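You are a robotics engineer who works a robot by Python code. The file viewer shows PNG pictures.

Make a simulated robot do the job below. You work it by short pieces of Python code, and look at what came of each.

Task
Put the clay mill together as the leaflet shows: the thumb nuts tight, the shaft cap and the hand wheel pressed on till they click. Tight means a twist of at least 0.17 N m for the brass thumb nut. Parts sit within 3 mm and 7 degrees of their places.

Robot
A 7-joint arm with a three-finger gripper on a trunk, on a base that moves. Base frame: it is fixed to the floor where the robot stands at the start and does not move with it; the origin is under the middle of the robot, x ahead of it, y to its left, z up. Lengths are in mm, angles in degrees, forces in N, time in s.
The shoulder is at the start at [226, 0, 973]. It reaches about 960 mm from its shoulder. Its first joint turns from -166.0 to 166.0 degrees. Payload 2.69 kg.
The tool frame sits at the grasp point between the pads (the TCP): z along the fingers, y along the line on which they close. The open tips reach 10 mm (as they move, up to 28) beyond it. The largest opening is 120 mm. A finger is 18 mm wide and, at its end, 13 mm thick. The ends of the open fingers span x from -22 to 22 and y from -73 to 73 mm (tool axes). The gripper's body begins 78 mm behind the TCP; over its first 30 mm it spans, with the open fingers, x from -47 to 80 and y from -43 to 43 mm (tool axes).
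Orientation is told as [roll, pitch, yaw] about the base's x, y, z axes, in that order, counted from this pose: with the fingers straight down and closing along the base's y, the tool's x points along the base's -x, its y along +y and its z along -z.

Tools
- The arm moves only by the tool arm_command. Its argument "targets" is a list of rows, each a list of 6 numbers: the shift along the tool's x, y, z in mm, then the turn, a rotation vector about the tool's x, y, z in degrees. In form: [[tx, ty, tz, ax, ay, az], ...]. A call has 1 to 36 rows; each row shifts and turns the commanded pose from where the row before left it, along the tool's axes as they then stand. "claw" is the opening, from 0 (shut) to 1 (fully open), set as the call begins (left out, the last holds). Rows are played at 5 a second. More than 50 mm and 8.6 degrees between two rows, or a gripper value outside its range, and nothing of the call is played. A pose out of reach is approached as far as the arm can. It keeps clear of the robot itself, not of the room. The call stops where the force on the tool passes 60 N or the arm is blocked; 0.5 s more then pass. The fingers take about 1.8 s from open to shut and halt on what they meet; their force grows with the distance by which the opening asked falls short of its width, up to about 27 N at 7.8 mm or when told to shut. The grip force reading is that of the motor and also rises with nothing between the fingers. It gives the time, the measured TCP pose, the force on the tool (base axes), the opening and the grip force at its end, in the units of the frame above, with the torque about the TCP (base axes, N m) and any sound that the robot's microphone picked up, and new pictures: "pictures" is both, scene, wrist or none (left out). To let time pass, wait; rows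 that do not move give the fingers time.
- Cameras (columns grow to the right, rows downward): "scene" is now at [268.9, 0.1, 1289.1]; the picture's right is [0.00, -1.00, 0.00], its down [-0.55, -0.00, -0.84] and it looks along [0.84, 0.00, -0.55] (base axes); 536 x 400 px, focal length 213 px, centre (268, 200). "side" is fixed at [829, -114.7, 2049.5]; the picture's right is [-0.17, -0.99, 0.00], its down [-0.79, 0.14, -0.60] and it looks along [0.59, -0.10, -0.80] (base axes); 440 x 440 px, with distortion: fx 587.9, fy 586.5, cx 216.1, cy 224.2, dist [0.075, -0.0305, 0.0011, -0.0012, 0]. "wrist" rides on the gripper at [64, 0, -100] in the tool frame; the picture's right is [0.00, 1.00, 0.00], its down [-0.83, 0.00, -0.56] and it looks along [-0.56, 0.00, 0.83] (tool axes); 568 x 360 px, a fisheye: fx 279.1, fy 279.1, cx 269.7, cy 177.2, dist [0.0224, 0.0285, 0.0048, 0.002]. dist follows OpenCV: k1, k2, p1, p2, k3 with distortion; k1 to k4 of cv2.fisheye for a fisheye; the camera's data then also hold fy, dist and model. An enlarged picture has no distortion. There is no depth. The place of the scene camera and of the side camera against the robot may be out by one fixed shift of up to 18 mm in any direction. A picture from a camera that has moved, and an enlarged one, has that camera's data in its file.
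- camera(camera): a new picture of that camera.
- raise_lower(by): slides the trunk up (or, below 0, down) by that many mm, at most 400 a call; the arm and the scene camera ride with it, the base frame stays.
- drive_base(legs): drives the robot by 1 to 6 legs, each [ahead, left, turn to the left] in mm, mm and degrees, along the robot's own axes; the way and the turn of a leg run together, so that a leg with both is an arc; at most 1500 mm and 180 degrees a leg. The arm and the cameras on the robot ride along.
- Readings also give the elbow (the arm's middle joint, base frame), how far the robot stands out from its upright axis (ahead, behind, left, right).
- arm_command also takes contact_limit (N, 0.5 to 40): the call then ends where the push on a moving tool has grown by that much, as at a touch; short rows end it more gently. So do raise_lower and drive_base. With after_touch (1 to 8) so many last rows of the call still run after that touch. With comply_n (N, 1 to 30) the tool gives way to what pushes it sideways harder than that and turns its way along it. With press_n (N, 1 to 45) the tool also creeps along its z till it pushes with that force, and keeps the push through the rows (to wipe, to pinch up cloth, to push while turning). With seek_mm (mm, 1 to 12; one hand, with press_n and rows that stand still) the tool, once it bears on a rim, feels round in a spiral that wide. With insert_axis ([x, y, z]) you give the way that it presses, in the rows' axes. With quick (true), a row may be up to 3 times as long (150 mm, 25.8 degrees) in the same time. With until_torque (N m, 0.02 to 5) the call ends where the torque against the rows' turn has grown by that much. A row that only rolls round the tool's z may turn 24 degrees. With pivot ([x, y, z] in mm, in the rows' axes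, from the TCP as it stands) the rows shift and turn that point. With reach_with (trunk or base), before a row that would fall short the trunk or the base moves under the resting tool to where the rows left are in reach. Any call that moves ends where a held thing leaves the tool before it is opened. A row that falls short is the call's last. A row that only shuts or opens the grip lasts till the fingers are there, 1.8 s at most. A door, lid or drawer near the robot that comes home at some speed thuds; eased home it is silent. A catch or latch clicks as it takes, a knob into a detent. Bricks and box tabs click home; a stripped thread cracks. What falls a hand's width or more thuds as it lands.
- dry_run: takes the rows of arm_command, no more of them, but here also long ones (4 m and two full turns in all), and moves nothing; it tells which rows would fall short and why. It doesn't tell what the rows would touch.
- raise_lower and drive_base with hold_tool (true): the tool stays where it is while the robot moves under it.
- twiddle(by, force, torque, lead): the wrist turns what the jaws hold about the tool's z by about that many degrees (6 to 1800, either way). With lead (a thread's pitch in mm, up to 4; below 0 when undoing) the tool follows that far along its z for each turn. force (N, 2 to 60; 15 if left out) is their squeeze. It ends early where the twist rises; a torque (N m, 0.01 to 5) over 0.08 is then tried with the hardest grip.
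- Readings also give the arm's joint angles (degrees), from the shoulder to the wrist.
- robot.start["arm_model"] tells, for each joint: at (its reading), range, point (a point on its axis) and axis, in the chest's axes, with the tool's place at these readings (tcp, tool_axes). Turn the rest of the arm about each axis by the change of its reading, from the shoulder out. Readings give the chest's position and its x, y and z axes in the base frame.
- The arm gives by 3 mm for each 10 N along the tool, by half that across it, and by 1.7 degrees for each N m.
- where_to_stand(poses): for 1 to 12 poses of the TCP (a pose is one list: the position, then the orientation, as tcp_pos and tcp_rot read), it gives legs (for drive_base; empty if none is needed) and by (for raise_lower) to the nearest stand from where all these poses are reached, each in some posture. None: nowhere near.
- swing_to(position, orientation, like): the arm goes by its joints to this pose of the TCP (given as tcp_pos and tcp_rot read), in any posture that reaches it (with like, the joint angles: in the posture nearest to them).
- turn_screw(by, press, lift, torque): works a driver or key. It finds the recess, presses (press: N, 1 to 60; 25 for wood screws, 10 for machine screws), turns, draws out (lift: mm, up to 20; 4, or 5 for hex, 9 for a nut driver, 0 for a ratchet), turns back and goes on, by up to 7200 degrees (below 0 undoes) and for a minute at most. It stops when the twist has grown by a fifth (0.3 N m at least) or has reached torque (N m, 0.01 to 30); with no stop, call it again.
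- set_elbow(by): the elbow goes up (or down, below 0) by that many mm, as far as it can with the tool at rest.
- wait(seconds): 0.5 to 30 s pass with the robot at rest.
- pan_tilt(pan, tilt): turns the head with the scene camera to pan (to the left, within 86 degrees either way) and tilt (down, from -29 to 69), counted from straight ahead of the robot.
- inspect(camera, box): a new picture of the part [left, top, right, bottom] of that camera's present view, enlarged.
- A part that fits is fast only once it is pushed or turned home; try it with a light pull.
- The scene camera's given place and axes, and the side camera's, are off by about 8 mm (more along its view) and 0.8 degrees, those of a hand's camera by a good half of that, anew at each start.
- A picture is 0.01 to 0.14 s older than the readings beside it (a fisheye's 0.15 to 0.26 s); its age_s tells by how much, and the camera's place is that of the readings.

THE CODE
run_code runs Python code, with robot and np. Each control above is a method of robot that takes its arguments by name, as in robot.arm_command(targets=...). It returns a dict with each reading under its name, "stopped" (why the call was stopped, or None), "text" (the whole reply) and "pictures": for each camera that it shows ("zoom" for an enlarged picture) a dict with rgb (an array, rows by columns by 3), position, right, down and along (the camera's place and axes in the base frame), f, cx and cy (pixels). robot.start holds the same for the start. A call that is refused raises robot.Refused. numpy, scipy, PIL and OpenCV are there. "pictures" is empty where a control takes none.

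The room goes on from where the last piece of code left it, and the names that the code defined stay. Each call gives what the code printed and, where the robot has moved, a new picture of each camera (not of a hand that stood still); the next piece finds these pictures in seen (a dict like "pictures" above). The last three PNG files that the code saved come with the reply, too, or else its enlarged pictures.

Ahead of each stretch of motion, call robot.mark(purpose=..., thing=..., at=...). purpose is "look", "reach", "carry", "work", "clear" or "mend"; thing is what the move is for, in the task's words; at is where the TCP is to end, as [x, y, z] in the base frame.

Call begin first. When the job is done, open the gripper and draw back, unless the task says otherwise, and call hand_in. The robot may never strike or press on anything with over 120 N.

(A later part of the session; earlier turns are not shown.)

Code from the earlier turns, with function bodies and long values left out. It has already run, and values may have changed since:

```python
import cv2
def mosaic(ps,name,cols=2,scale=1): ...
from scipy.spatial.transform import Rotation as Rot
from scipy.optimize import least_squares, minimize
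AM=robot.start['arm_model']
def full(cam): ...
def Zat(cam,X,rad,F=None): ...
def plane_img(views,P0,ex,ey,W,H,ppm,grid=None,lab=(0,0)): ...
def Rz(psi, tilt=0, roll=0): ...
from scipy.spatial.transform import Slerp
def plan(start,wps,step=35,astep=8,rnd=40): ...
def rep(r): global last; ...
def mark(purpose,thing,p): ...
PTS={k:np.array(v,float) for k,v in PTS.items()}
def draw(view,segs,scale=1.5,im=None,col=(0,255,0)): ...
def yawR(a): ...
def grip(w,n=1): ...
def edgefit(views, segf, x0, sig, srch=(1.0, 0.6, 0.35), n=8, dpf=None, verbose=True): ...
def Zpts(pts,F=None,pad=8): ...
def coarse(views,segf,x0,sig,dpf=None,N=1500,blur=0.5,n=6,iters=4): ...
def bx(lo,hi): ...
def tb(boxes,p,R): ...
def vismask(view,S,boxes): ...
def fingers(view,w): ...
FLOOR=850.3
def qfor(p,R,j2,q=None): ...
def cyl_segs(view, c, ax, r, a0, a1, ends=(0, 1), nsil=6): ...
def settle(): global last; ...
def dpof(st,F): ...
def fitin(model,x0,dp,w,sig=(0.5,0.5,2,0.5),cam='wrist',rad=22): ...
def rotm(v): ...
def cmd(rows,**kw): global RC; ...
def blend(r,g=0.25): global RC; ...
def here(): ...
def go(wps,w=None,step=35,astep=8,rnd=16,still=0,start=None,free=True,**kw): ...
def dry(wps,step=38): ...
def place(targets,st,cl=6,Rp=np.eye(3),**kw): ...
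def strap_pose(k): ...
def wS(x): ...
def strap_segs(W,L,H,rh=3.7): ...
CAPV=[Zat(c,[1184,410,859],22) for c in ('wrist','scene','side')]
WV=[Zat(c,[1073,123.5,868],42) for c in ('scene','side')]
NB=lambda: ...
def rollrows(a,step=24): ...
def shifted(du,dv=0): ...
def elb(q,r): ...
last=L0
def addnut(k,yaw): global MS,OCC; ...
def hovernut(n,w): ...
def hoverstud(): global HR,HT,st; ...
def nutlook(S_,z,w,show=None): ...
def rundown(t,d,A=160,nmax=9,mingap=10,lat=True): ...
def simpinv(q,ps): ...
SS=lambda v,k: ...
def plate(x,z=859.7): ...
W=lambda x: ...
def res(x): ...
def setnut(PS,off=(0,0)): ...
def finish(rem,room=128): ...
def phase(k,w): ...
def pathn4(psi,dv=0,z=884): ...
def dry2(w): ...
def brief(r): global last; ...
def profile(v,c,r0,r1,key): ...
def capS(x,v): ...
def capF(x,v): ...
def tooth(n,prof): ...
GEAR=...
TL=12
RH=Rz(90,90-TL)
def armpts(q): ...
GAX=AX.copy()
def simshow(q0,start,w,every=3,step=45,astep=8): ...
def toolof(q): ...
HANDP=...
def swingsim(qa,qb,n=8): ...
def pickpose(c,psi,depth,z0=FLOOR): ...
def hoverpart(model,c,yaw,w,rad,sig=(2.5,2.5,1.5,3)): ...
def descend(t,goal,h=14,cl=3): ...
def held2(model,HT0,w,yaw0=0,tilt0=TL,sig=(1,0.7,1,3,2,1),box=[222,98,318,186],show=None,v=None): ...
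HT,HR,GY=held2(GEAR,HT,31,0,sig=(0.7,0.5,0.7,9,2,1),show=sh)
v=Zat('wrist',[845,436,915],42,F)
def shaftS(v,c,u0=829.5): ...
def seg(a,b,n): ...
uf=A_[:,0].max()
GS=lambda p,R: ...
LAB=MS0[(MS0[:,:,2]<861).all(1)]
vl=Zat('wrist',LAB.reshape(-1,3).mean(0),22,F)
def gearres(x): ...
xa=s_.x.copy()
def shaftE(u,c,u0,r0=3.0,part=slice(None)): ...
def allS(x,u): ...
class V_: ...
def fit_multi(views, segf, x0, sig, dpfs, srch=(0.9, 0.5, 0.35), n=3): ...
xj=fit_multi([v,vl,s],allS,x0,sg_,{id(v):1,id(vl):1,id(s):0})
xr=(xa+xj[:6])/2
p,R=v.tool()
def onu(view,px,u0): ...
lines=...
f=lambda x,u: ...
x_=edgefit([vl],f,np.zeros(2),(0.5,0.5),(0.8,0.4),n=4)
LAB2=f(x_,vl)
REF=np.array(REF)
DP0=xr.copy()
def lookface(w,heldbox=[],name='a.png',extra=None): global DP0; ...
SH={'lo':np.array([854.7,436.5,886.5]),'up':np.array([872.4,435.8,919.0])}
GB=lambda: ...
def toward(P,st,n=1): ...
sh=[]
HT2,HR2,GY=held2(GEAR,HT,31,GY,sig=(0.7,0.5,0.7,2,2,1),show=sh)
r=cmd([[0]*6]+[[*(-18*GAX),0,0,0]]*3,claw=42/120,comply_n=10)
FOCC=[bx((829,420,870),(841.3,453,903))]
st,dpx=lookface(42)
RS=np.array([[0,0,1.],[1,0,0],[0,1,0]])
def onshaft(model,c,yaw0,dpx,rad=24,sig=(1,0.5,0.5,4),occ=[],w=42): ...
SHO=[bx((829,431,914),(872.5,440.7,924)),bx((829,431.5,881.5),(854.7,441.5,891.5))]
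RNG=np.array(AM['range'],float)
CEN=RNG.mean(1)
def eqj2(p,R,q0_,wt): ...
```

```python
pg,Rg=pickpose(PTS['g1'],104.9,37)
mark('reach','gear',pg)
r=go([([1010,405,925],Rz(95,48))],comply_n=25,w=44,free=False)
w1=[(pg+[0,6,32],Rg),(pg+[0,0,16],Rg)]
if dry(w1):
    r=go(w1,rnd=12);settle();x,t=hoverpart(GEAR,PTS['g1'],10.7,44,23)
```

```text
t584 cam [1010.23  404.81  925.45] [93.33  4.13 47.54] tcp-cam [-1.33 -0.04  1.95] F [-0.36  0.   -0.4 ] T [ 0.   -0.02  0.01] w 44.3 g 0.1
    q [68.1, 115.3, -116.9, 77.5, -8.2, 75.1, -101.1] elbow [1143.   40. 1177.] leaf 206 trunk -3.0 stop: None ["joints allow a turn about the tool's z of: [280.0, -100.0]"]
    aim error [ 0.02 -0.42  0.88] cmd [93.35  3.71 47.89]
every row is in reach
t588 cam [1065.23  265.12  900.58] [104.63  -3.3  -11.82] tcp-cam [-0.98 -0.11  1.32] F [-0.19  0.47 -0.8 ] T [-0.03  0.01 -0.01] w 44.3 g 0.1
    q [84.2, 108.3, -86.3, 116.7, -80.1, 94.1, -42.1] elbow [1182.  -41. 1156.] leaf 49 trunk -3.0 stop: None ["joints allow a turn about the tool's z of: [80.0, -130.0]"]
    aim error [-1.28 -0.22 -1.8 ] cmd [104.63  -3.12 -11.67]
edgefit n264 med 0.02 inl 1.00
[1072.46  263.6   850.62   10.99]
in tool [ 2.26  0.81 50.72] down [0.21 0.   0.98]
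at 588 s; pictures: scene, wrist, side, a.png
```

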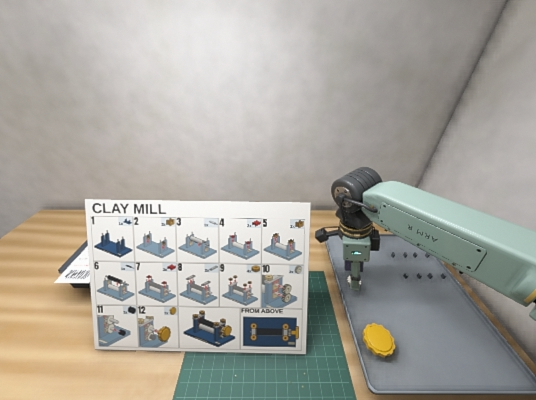

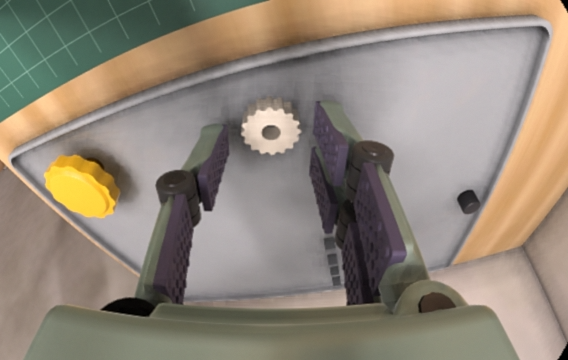

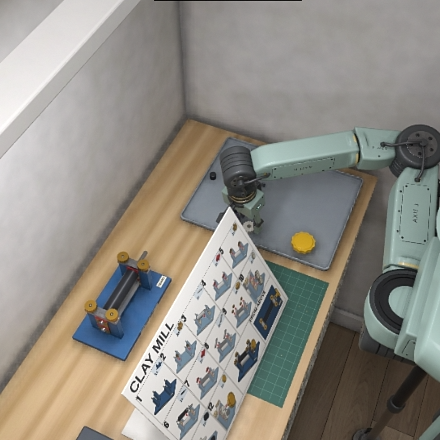

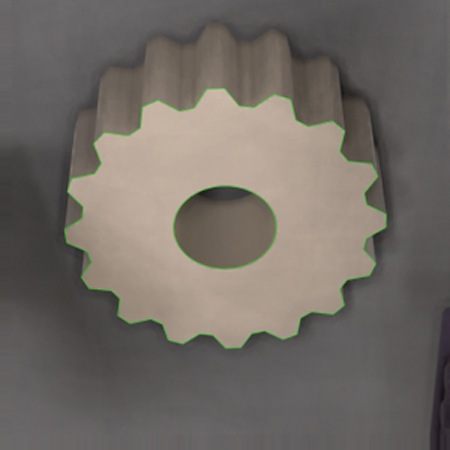

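```python
WV.append(Zat('wrist',[1073,123.5,868],40));CAPV.append(Zat('wrist',[1191,414.5,858],18))
descend(t,(1.8,0.3,36.6),h=10)
grip(22)
HT=np.array([1.9,0.8,36.4]);OFFH=np.array([-4.1,-0.7,4.0])
mark('carry','gear',np.array([829,435.8,919])-RH@HT)
p,R=here()
r=go([(p+[0,0,35],R),([1025,410,935],Rz(94,48))],comply_n=25,rnd=20)
r=robot.set_elbow(by=100);rep(r)
ph=SH['up']+[12,0,0]+OFFH-RH@HT
q=simshow(last['joint angles'],here(),[(ph,RH),(ph-[55,0,0],RH)],4)
if armpts(q)[3][2]>985:
    r=go([(ph,RH)],comply_n=25);settle()
    sh=[];HT,HR,GY=held2(GEAR,HT,31,3,sig=(1,0.7,1,4,2,1),show=sh)
    st,dpx=lookface(31,GB());print('gear face',st[0]+st[1]@HT,'axis',(st[1]@HR[:,2]).round(3));mosaic(sh+[Zat('side',[865,436,919],40).rgb],'b.png',2)
```

```text
t589 q [84.2, 107.4, -87.9, 117.1, -81.7, 92.9, -42.1] leaf 49 F [-0.5  0.2 -0.1] T [ 0.    0.   -0.01] w 44.3 0.0 []
t591 cam [1067.81  265.23  887.87] [104.57  -3.05 -11.74] tcp-cam [-0.92  0.69  0.83] F [-0.36 -0.36  0.4 ] T [0.01 0.01 0.03] w 29.6 g 25.9
    q [84.3, 107.4, -87.8, 117.1, -81.7, 92.9, -42.1] elbow [1186.  -43. 1144.] leaf 50 trunk -3.0 stop: None ['mean force: [-0.17, -0.03, -0.11]', "joints allow a turn about the tool's z of: [100.0, -130.0]"]
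t593 cam [1025.83  409.28  935.09] [92.29  3.02 47.87] tcp-cam [-1.03  1.02  0.61] F [-0.06  0.44  0.4 ] T [-0.02 -0.01 -0.03] w 29.6 g 26.3
    q [69.4, 84.6, -73.6, 72.2, -52.3, 95.5, -76.6] elbow [1170.   45. 1014.] leaf 170 trunk -3.0 stop: None ["joints allow a turn about the tool's z of: [280.0, -100.0]"]
    aim error [ 0.77 -0.41 -0.15] cmd [92.61  2.99 47.92]
t595 cam [1026.3   408.92  934.93] [92.39  3.06 47.74] tcp-cam [-1.72  1.35  0.37] F [-0.42 -0.28  0.1 ] T [ 0.01 -0.01  0.01] w 29.6 g 25.9
    q [70.5, 104.1, -100.6, 72.3, -25.2, 83.2, -91.5] elbow [1164.   36. 1120.] leaf 197 trunk -3.0 stop: None []
[1026.  409.  935.] [  70.  104. -101.   72.  -25.   83.  -92.] leaf 197 elbow [1165.   38. 1117.] wrist [1200.  397. 1092.]
[929. 431. 929.] [ 65.  89. -96.  71. -14.  82. -94.] leaf 160 elbow [1159.   70. 1029.] wrist [1156.  430.  992.]
[861. 434. 929.] [ 63.  87. -96.  78. -12.  74. -93.] leaf 150 elbow [1152.   80. 1016.] wrist [1092.  434.  978.]
t596 cam [915.1  436.02 928.98] [89.76  0.32 77.98] tcp-cam [1.35 0.05 0.82] F [-0.28  0.06  0.4 ] T [ 0.   -0.02  0.  ] w 29.6 g 26.3
    q [64.4, 86.1, -93.7, 71.0, -14.0, 81.9, -93.2] elbow [1154.   74. 1009.] leaf 152 trunk -3.0 stop: None ["joints allow a turn about the tool's z of: [290.0, -100.0]"]
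    aim error [-0.07  1.54  0.13] cmd [89.97  0.08 78.  ]
edgefit n226 med 0.02 inl 0.99
held [ 1.77  0.44 36.57] yaw 3.1 tilt 12.2 0.1
edgefit n183 med 0.03 inl 0.96
dp [ 4.05 -0.25 -2.98] [-0.08 -0.05 -0.05]
gear face [883.82 435.65 919.92] axis [ 1. -0. -0.]
at 597 s; pictures: scene, wrist, side, a.png, b.png
```

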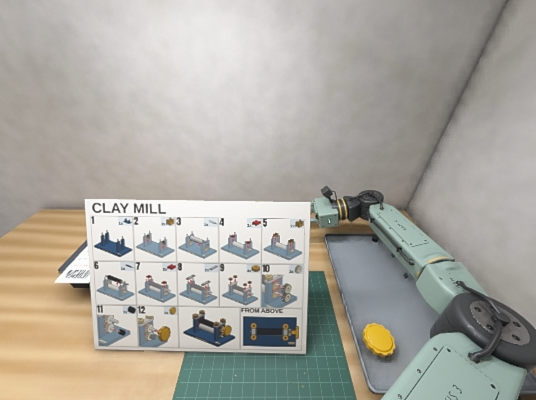

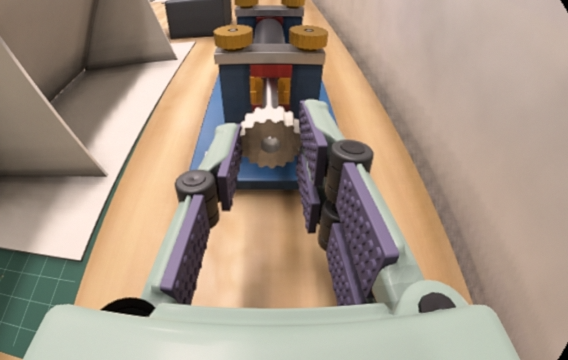

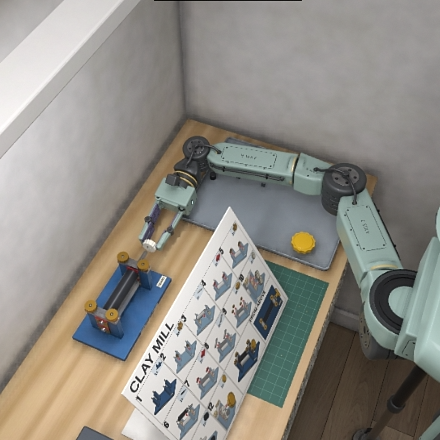

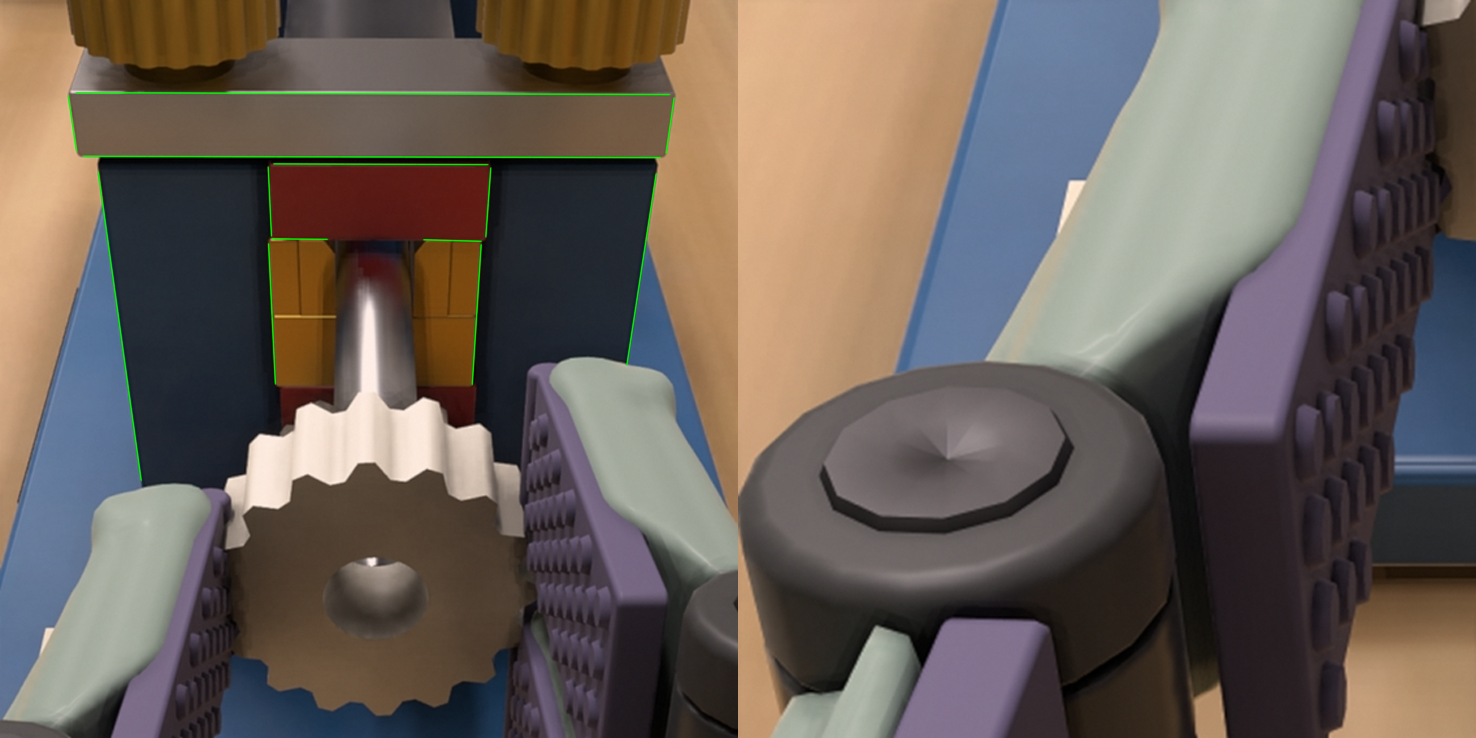

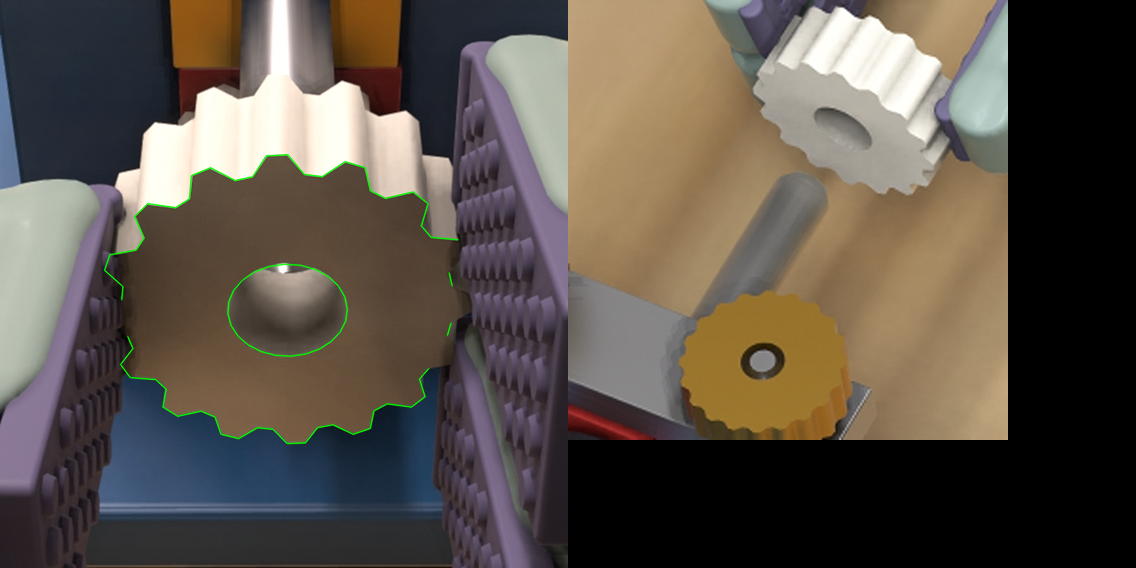

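```python
def insertrows(P0,P1,st,step=4):
    R=st[1];g=st[0]+R@HT;P0,P1=np.array(P0,float),np.array(P1,float);n0=max(1,int(np.ceil(np.linalg.norm(P0-g)/5)));n=int(np.ceil(np.linalg.norm(P1-P0)/step))
    return [[*(R.T@(P0-g)/n0),0,0,0]]*n0+[[*(R.T@(P1-P0)/n),0,0,0]]*n
r=cmd(insertrows([876,435.8,918.9],[827.7,435.9,918.9],st),comply_n=2,contact_limit=5);brief(r);settle();print(last['mean force'])
sh=[];HT2,HR2,GY=held2(GEAR,HT,31,GY,sig=(0.7,0.5,0.7,2,2,1),show=sh)
st,dpx=lookface(31,GB());print('gear face',st[0]+st[1]@HT2,'axis',(st[1]@HR2[:,2]).round(3));mosaic(sh+[Zat('side',[840,436,910],45).rgb],'b.png',2)
```

```text
t600 q [63.5, 85.4, -93.2, 78.3, -15.3, 74.0, -90.8] leaf 148 F [1.4 0.3 0.2] T [-0.02 -0.04 -0.05] w 29.6 26.4 []
[1.46, -1.02, -0.33]
edgefit n200 med 0.03 inl 0.95
held [ 1.7   0.44 36.66] yaw 3.0 tilt 12.1 0.2
edgefit n107 med 0.07 inl 0.90
dp [ 5.2  -1.31 -2.97] [-0.22  0.1  -0.37]
gear face [828.63 435.88 918.5 ] axis [ 1.   -0.01 -0.  ]
at 600 s; pictures: scene, wrist, side, a.png, b.png
```

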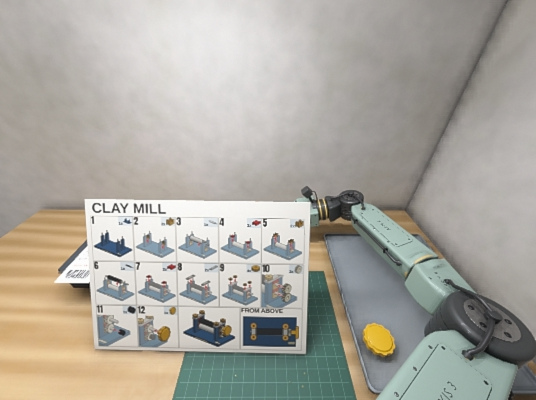

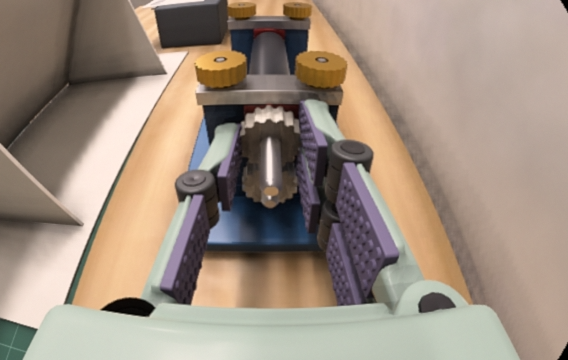

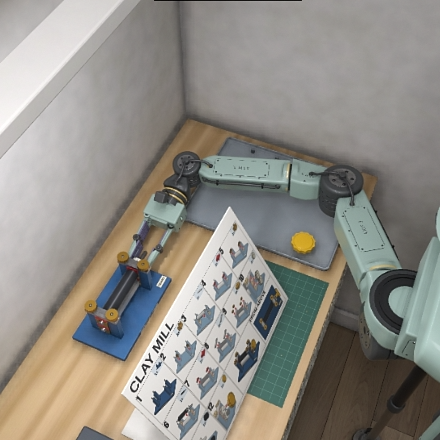

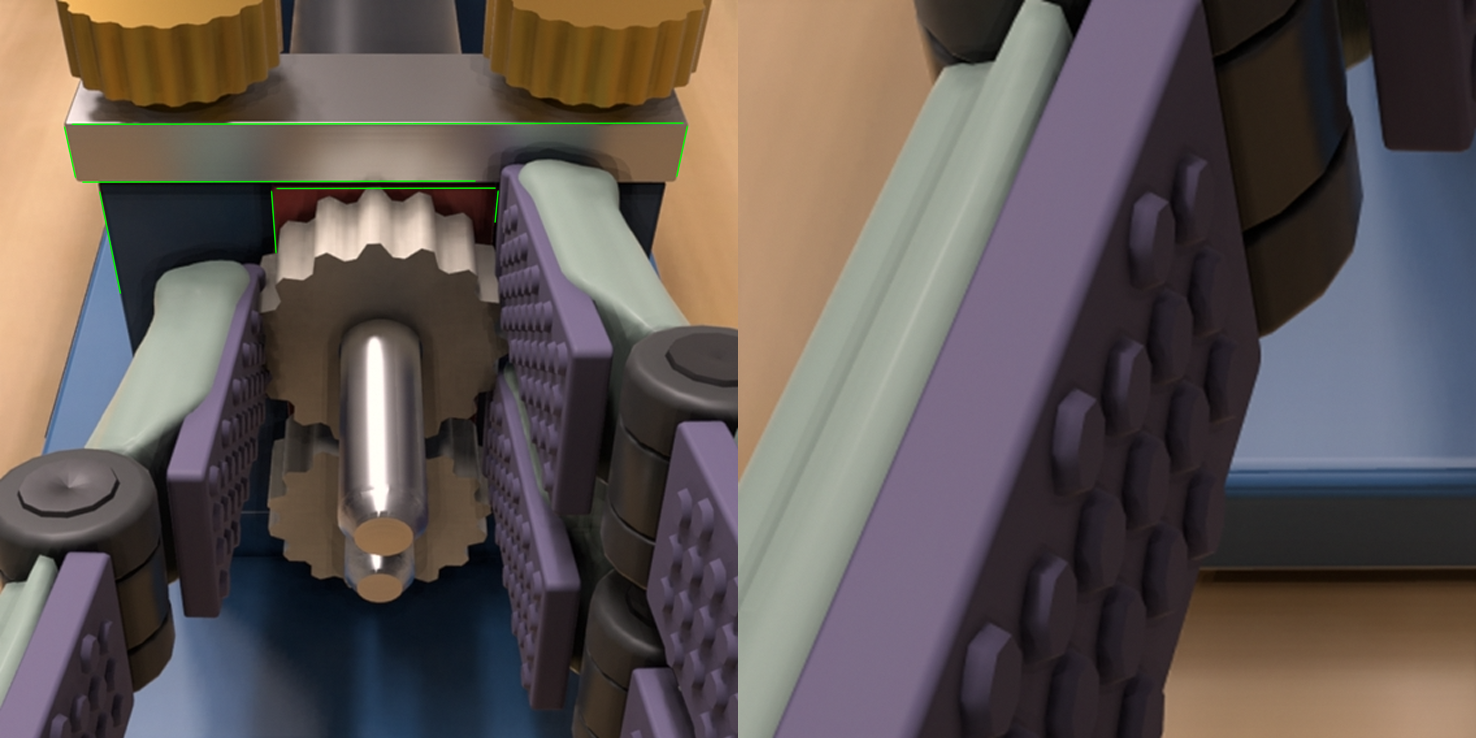

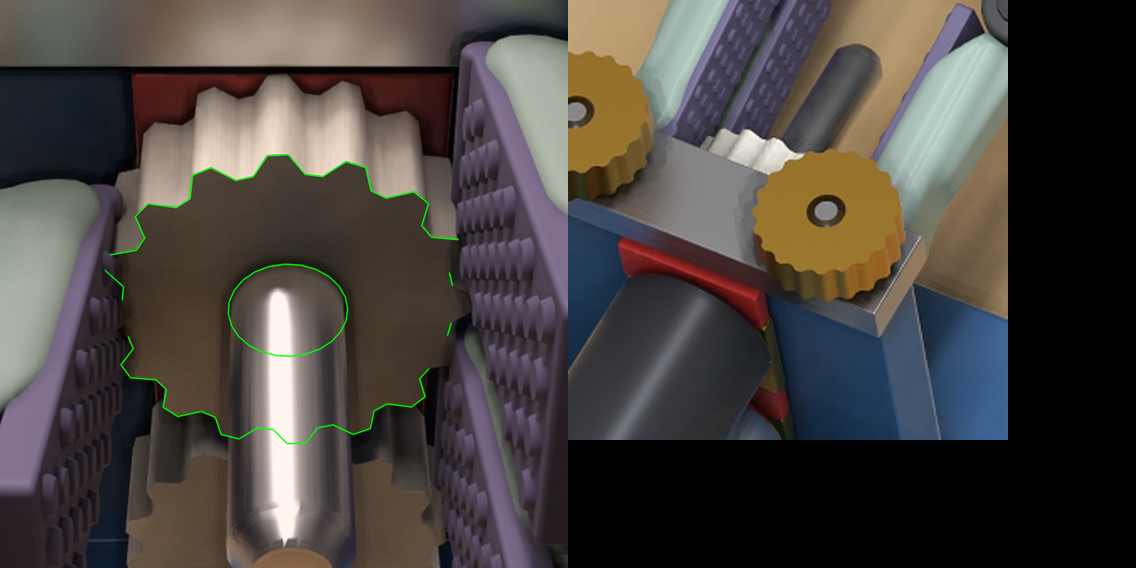

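```python
mark('clear','gear',np.array([885,436,919])-RH@HT)
r=cmd([[0]*6]+[[*(-18*GAX),0,0,0]]*3,claw=42/120,comply_n=10);brief(r);settle()
FOCC=[bx((829,420,870),(841.3,453,935))]+SHO
st,dpx=lookface(42)
gu,YU=onshaft(GEAR,[829,435.9,918.8],3,dpx,occ=SHO)
u=Zat('wrist',[845,436,903],34);u.dp=dpx.copy()
ims=[draw(u,shaftS(u,SH['lo'],841)+shaftS(u,SH['up'],841),1)]
for u in (CAPV[0],CAPV[3],Zat('side',[1191,420,856],25)):
    im=plane_img(u,np.array([1191,422,855]),(1,0,0),(0,1,0),47,47,12)
    for vv in range(400,446,5): y=int(282-(vv-422)*12);cv2.line(im,(0,y),(40,y),(0,255,0),1);cv2.putText(im,str(vv),(42,y+4),0,0.45,(0,255,0),1)
    ims.append(im)
mosaic(ims,'c.png',2)
```

```text
t602 q [64.4, 84.9, -92.0, 71.1, -15.9, 82.0, -92.0] leaf 150 F [-0.4  1.1  0.6] T [ 0.02 -0.03  0.  ] w 42.0 0.1 []
edgefit n140 med 0.02 inl 0.88
dp [ 3.24 -0.4  -2.88] [-0.03 -0.04 -0.25]
edgefit n182 med 0.02 inl 0.98
on shaft [828.71 435.73 918.54] yaw 2.6
at 602 s; pictures: scene, wrist, side, a.png, b.png, c.png
```

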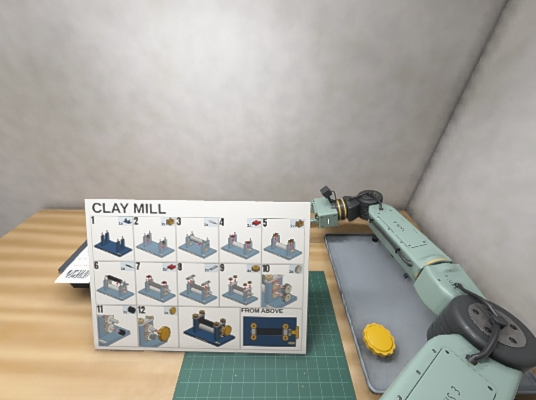

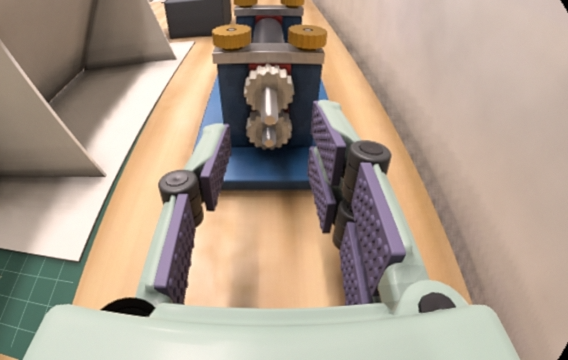

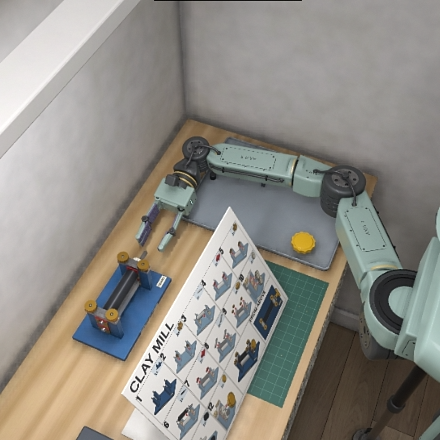

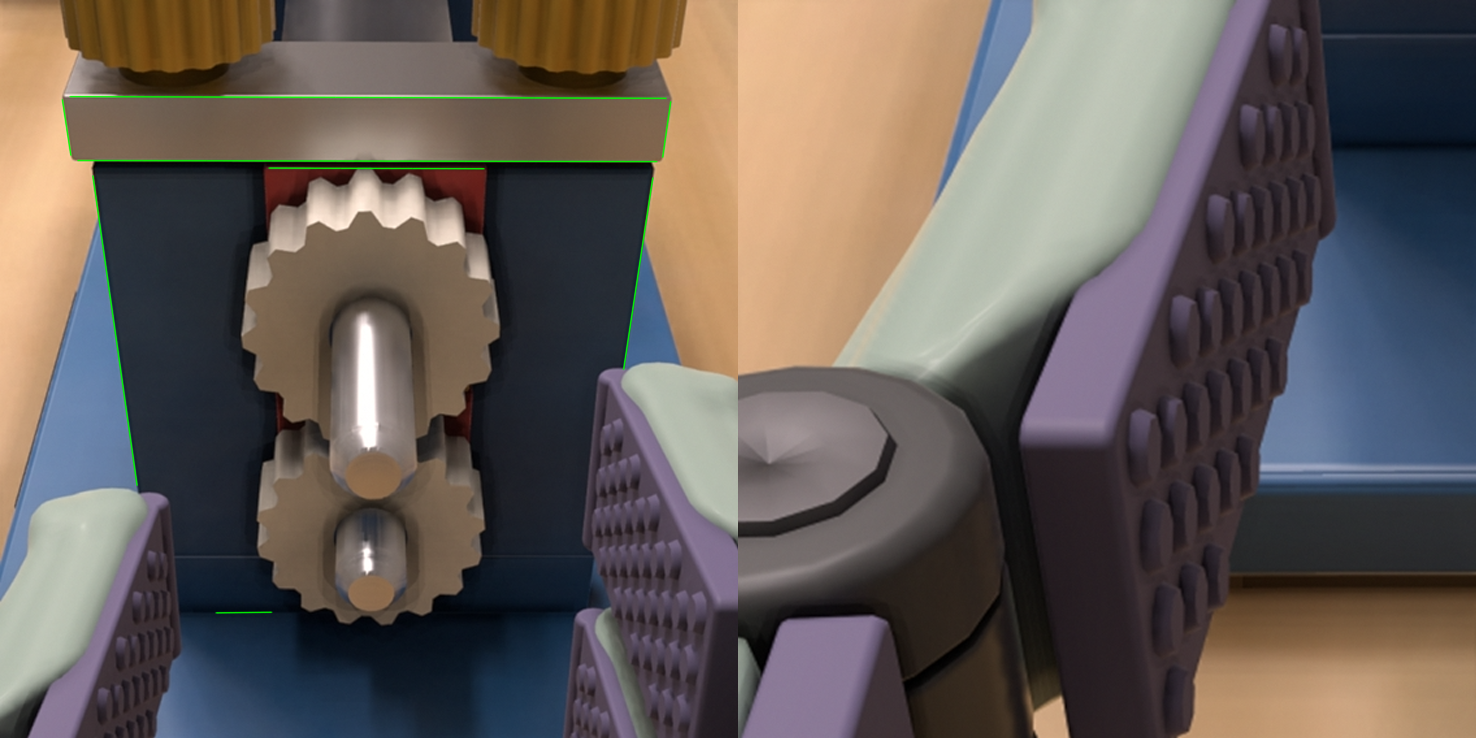

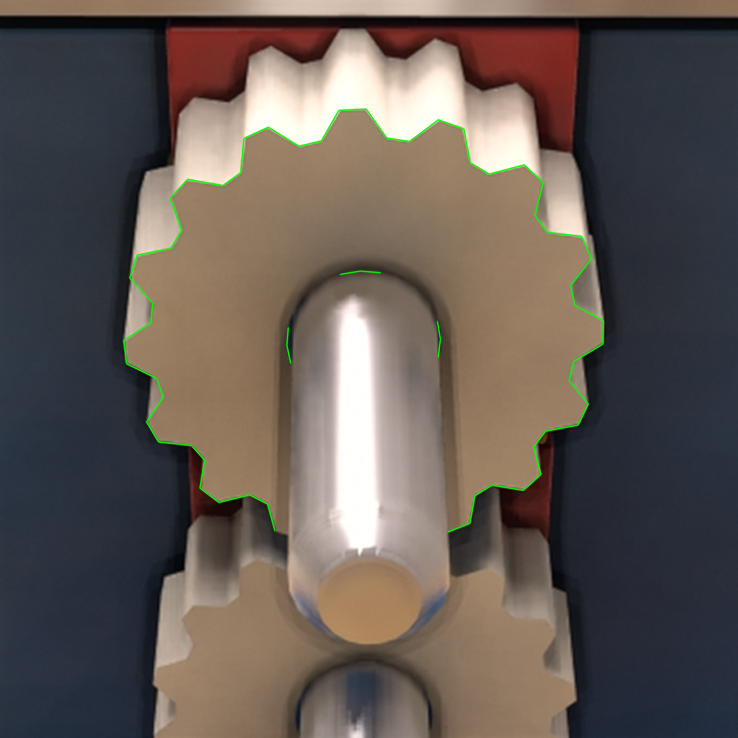

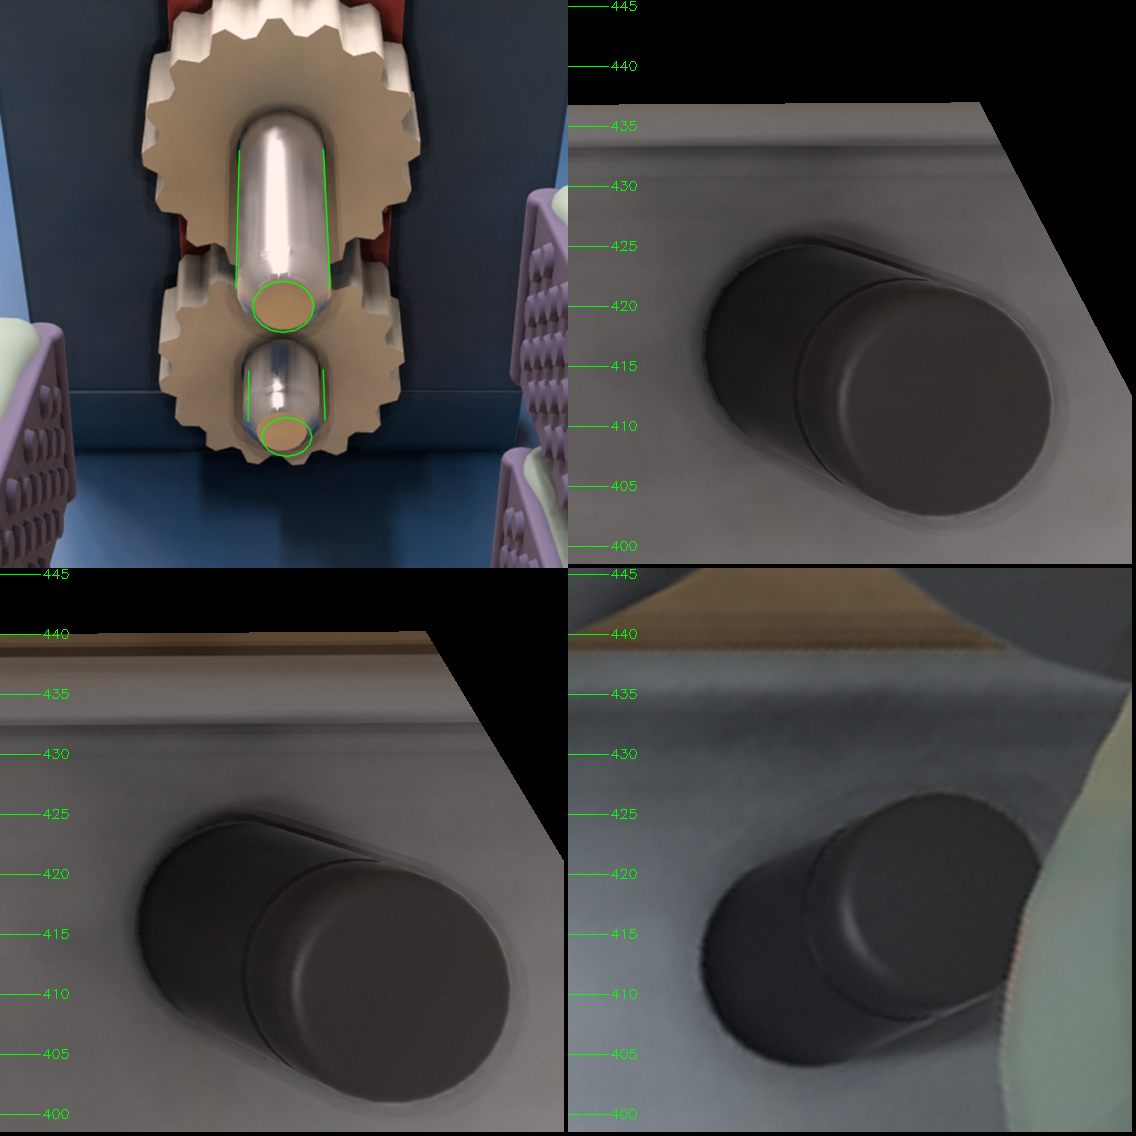

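```python
SH['lo']=np.array([854.3,436.0,886.5]);SH['up']=np.array([872.4,435.8,918.7])
def capsegs(view,c,ax,r,h,g,f=1.2,bottom=True):
    ax=np.array(ax,float);o=view.pose()[0];d=c+ax*h-o;d/=np.linalg.norm(d);e1=d-ax*(d@ax);e1/=np.linalg.norm(e1);e2=np.cross(ax,e1);P=[]
    for a in np.linspace(-1.35,1.35,13):
        ch=np.cos(a)*e1+np.sin(a)*e2;e=np.arctan2(ch@d,-(ax@d));P.append(c+ch*(r-f+f*np.cos(e))+ax*(h-f+f*np.sin(e)))
    return np.array(cyl_segs(view,c,ax,r,0,g,ends=(0,1) if bottom else (1,),nsil=4)+[(P[i],P[i+1]) for i in range(12)])
sv=Zat('side',[1191,414.5,857],16);cv_=[CAPV[1],sv]
def capF(x,u):
    S=capsegs(u,np.array([x[0],x[1],FLOOR]),(0,0,1),x[2],x[3],x[4]);return S
x0=np.array([1190.9,414.5,9,15,12.]);mk={id(CAPV[1]):np.ones(40,bool),id(sv):sv.onz if False else None}
q_=sv.proj(capF(x0,sv).mean(1));hand_=(sv.rgb[np.clip(q_[:,1].astype(int),0,439),np.clip(q_[:,0].astype(int)+8,0,439),1]>120);mk[id(sv)]=~hand_
xc=edgefit(cv_,lambda x,u:capF(x,u)[mk[id(u)]],x0,(1,1,0.5,1,1),(0.9,0.5,0.35),n=3);print(xc)
ims=[draw(u,capF(xc,u)[mk[id(u)]],1.3) for u in cv_]
for u in (CAPV[0],CAPV[3],CAPV[4]):
    f=lambda x,u:capsegs(u,np.r_[x[:2],FLOOR+x[2]],(0,0,1),xc[2],xc[3]+x[3],xc[4]+x[4]);x_=coarse([u],f,np.r_[xc[:2],0,0,0],(1.5,1.5,0.5,0.3,0.3),N=400,n=2,blur=0.3);x_=edgefit([u],f,x_,(1,1,1,0.5,0.5),n=3);print(x_);ims.append(draw(u,f(x_,u),1))
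mosaic(ims,'a.png',3)
Rg=Rz(200,-TL);pg=np.r_[xc[:2],FLOOR]-Rg@np.array([2.8,0,37.8])
pm,Rm=np.array([1040,425,945.]),Slerp([0,1],Rot.from_matrix([RH,Rg]))(0.36).as_matrix()
w1=[(pm,Rm),(pg+[-12,-4,38],Rg),(pg+[0,0,17],Rg)]
q=simshow(last['joint angles'],here(),w1)
H=np.array([p+HANDP@R.T for p,R in plan(here(),w1,35,8,14)]);print(H.min((0,1)),H.max((0,1)))
```

```text
edgefit n212 med 0.08 inl 0.82
[1190.92  414.42    8.84   14.98   11.51]
edgefit n119 med 0.04 inl 0.91
[1189.47  415.6     1.96   -0.63   -0.59]
edgefit n118 med 0.05 inl 0.93
[1189.06  415.05    2.93   -0.52   -0.49]
edgefit n119 med 0.04 inl 0.96
[1188.2   414.89    0.27   -0.05   -0.25]
[915. 435. 928.] [ 64.  85. -92.  71. -16.  82. -92.] leaf 150 elbow [1154.   74. 1003.] wrist [1145.  435.  977.]
[974. 431. 936.] [ 72.  94. -97.  76. -17.  75. -76.] leaf 188 elbow [1177.   32. 1060.] wrist [1187.  392. 1029.]
[1035.  425.  944.] [  75.  106. -102.   77.  -18.   71.  -59.] leaf 210 elbow [1175.   10. 1126.] wrist [1214.  367. 1085.]
[1074.  423.  940.] [  74.  115. -110.   77.  -21.   69.  -42.] leaf 219 elbow [1154.   12. 1181.] wrist [1210.  365. 1124.]
[1112.  420.  935.] [  67.  123. -120.   73.  -24.   72.  -24.] leaf 216 elbow [1122.   38. 1216.] wrist [1201.  385. 1151.]
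[1150.  417.  930.] [  57.  124. -131.   63.  -30.   80.   -8.] leaf 194 elbow [1093.   80. 1218.] wrist [1195.  422. 1161.]
[1193.  419.  905.] [  47.  117. -140.   46.  -35.   91.    1.] leaf 129 elbow [1075.  132. 1174.] wrist [1209.  465. 1135.]
[866.06 342.21 855.95] [1251.    523.49 1067.52]
at 602 s; pictures: none, as the robot has not moved
```

```python
mark('reach','shaft cap',pg)
r=go([(pm,Rm)],comply_n=25,w=26,free=False)
if dry(w1[1:]):
    r=go(w1[1:],rnd=12);settle()
    CR,CH,CG=8.9,14.7,11.3
    def hovercap(c,w,sig=(2.5,2.5,1.5),rad=16):
        u=Zat('wrist',np.array(c)+[0,0,7],rad);S0=capsegs(u,np.array(c,float),(0,0,1),CR,CH,CG);m=vismask(u,S0,fingers(u,w-1))
        f=lambda x,u:capsegs(u,np.array(c)+x,(0,0,1),CR,CH,CG)[m];x=coarse([u],f,np.zeros(3),sig,N=500,n=2,blur=0.3);x=edgefit([u],f,x,sig,(0.6,0.4,0.25),n=4)
        p,R=u.tool();t=R.T@(c+x-p);print(c+x,'in tool',t,'down',(R.T@[0,0,-1]).round(3));mosaic([draw(u,f(x,u),1.3)],'a.png',1);return c+x,t
    x,t=hovercap(np.r_[xc[:2],FLOOR],26)
```

```text
t604 cam [1039.11  425.26  945.81] [130.46  14.73  50.18] tcp-cam [2.15 0.93 0.29] F [-0.33  0.14 -0.5 ] T [-0.   -0.04  0.02] w 26.2 g 0.0
    q [75.8, 105.5, -101.2, 77.5, -20.3, 71.2, -55.6] elbow [1176.    6. 1127.] leaf 211 trunk -3.0 stop: None ["joints allow a turn about the tool's z of: [250.0, -140.0]"]
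    aim error [0.63 0.52 0.4 ] cmd [130.24  14.58  50.5 ]
every row is in reach
t607 cam [1192.71  417.52  902.87] [200.19 -11.54   4.17] tcp-cam [-1.72 -0.23  1.13] F [-0.06 -0.28 -0.3 ] T [-0.   -0.05 -0.01] w 26.2 g 0.0
    q [53.8, 108.6, -114.0, 46.9, -58.4, 98.5, 8.4] elbow [1106.  117. 1141.] leaf 154 trunk -3.0 stop: None ["joints allow a turn about the tool's z of: [170.0, -180.0]"]
    aim error [-0.37 -2.03 -1.97] cmd [200.38 -11.31   4.16]
edgefit n159 med 0.02 inl 0.96
[1188.72  414.19  853.08] in tool [ 7.54 -1.48 50.78] down [0.21 0.   0.98]
at 607 s; pictures: scene, wrist, side, a.png
```

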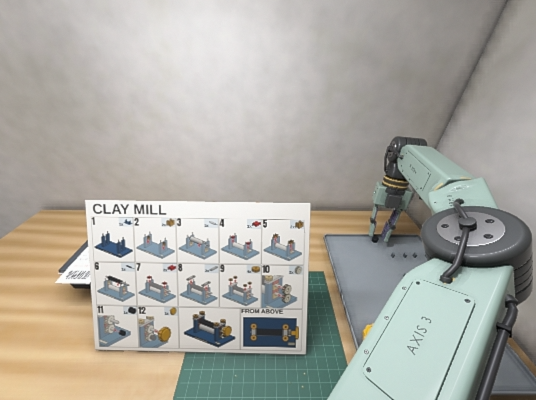

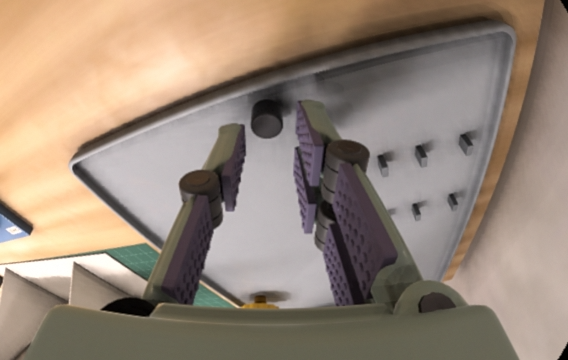

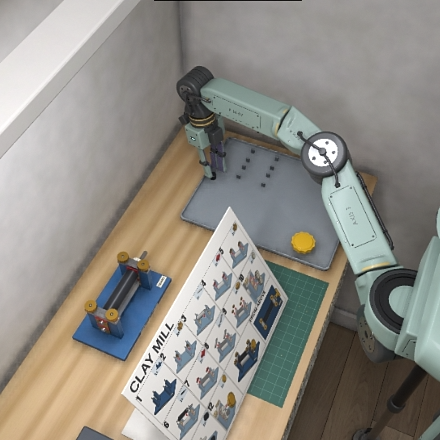

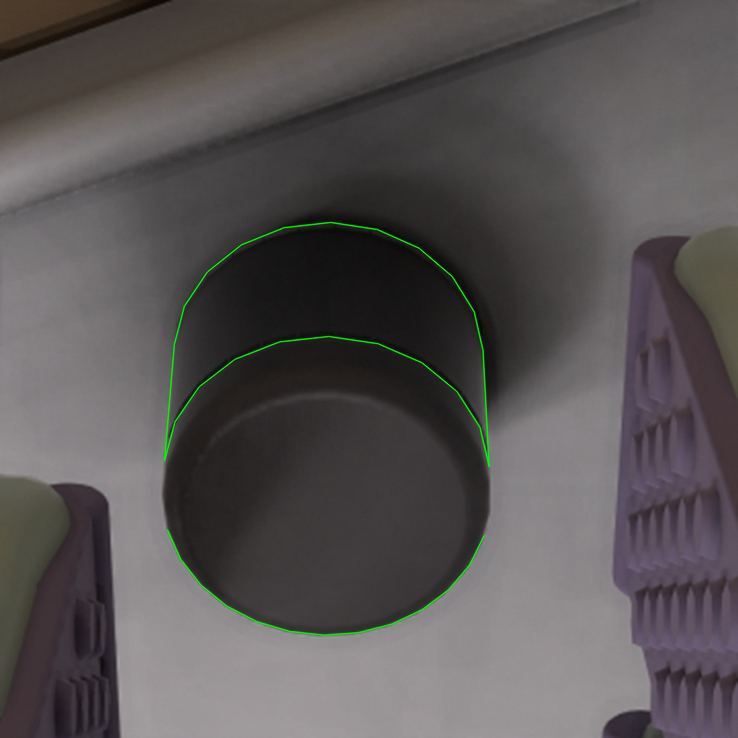

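```python
CR,CH,CG=9.0,14.87,11.43
x,t=hovercap(x,26,sig=(1.5,1.5,2.5))
WV.append(Zat('wrist',[1073,123.5,864],40))
descend(t,(2.8,0.4,37.8),h=10)
x,t=hovercap(x,26,sig=(1.5,1.5,1.5),rad=26)
mosaic([u.rgb for u in WV],'b.png',3)
```

```text
edgefit n159 med 0.03 inl 0.97
[1188.36  413.25  851.53] in tool [ 6.88 -1.5  52.51] down [0.21 0.   0.98]
  t609 q [53.9, 107.7, -114.3, 47.9, -58.9, 96.9, 9.0] leaf 152 F [0.3 1.2 0.3] T [ 0.04 -0.04 -0.02] w 26.2 0.0 []
edgefit n158 med 0.03 inl 0.96
[1190.25  414.68  850.17] in tool [ 2.61  0.89 37.95] down [0.21 0.   0.98]
at 609 s; pictures: scene, wrist, side, a.png, b.png
```

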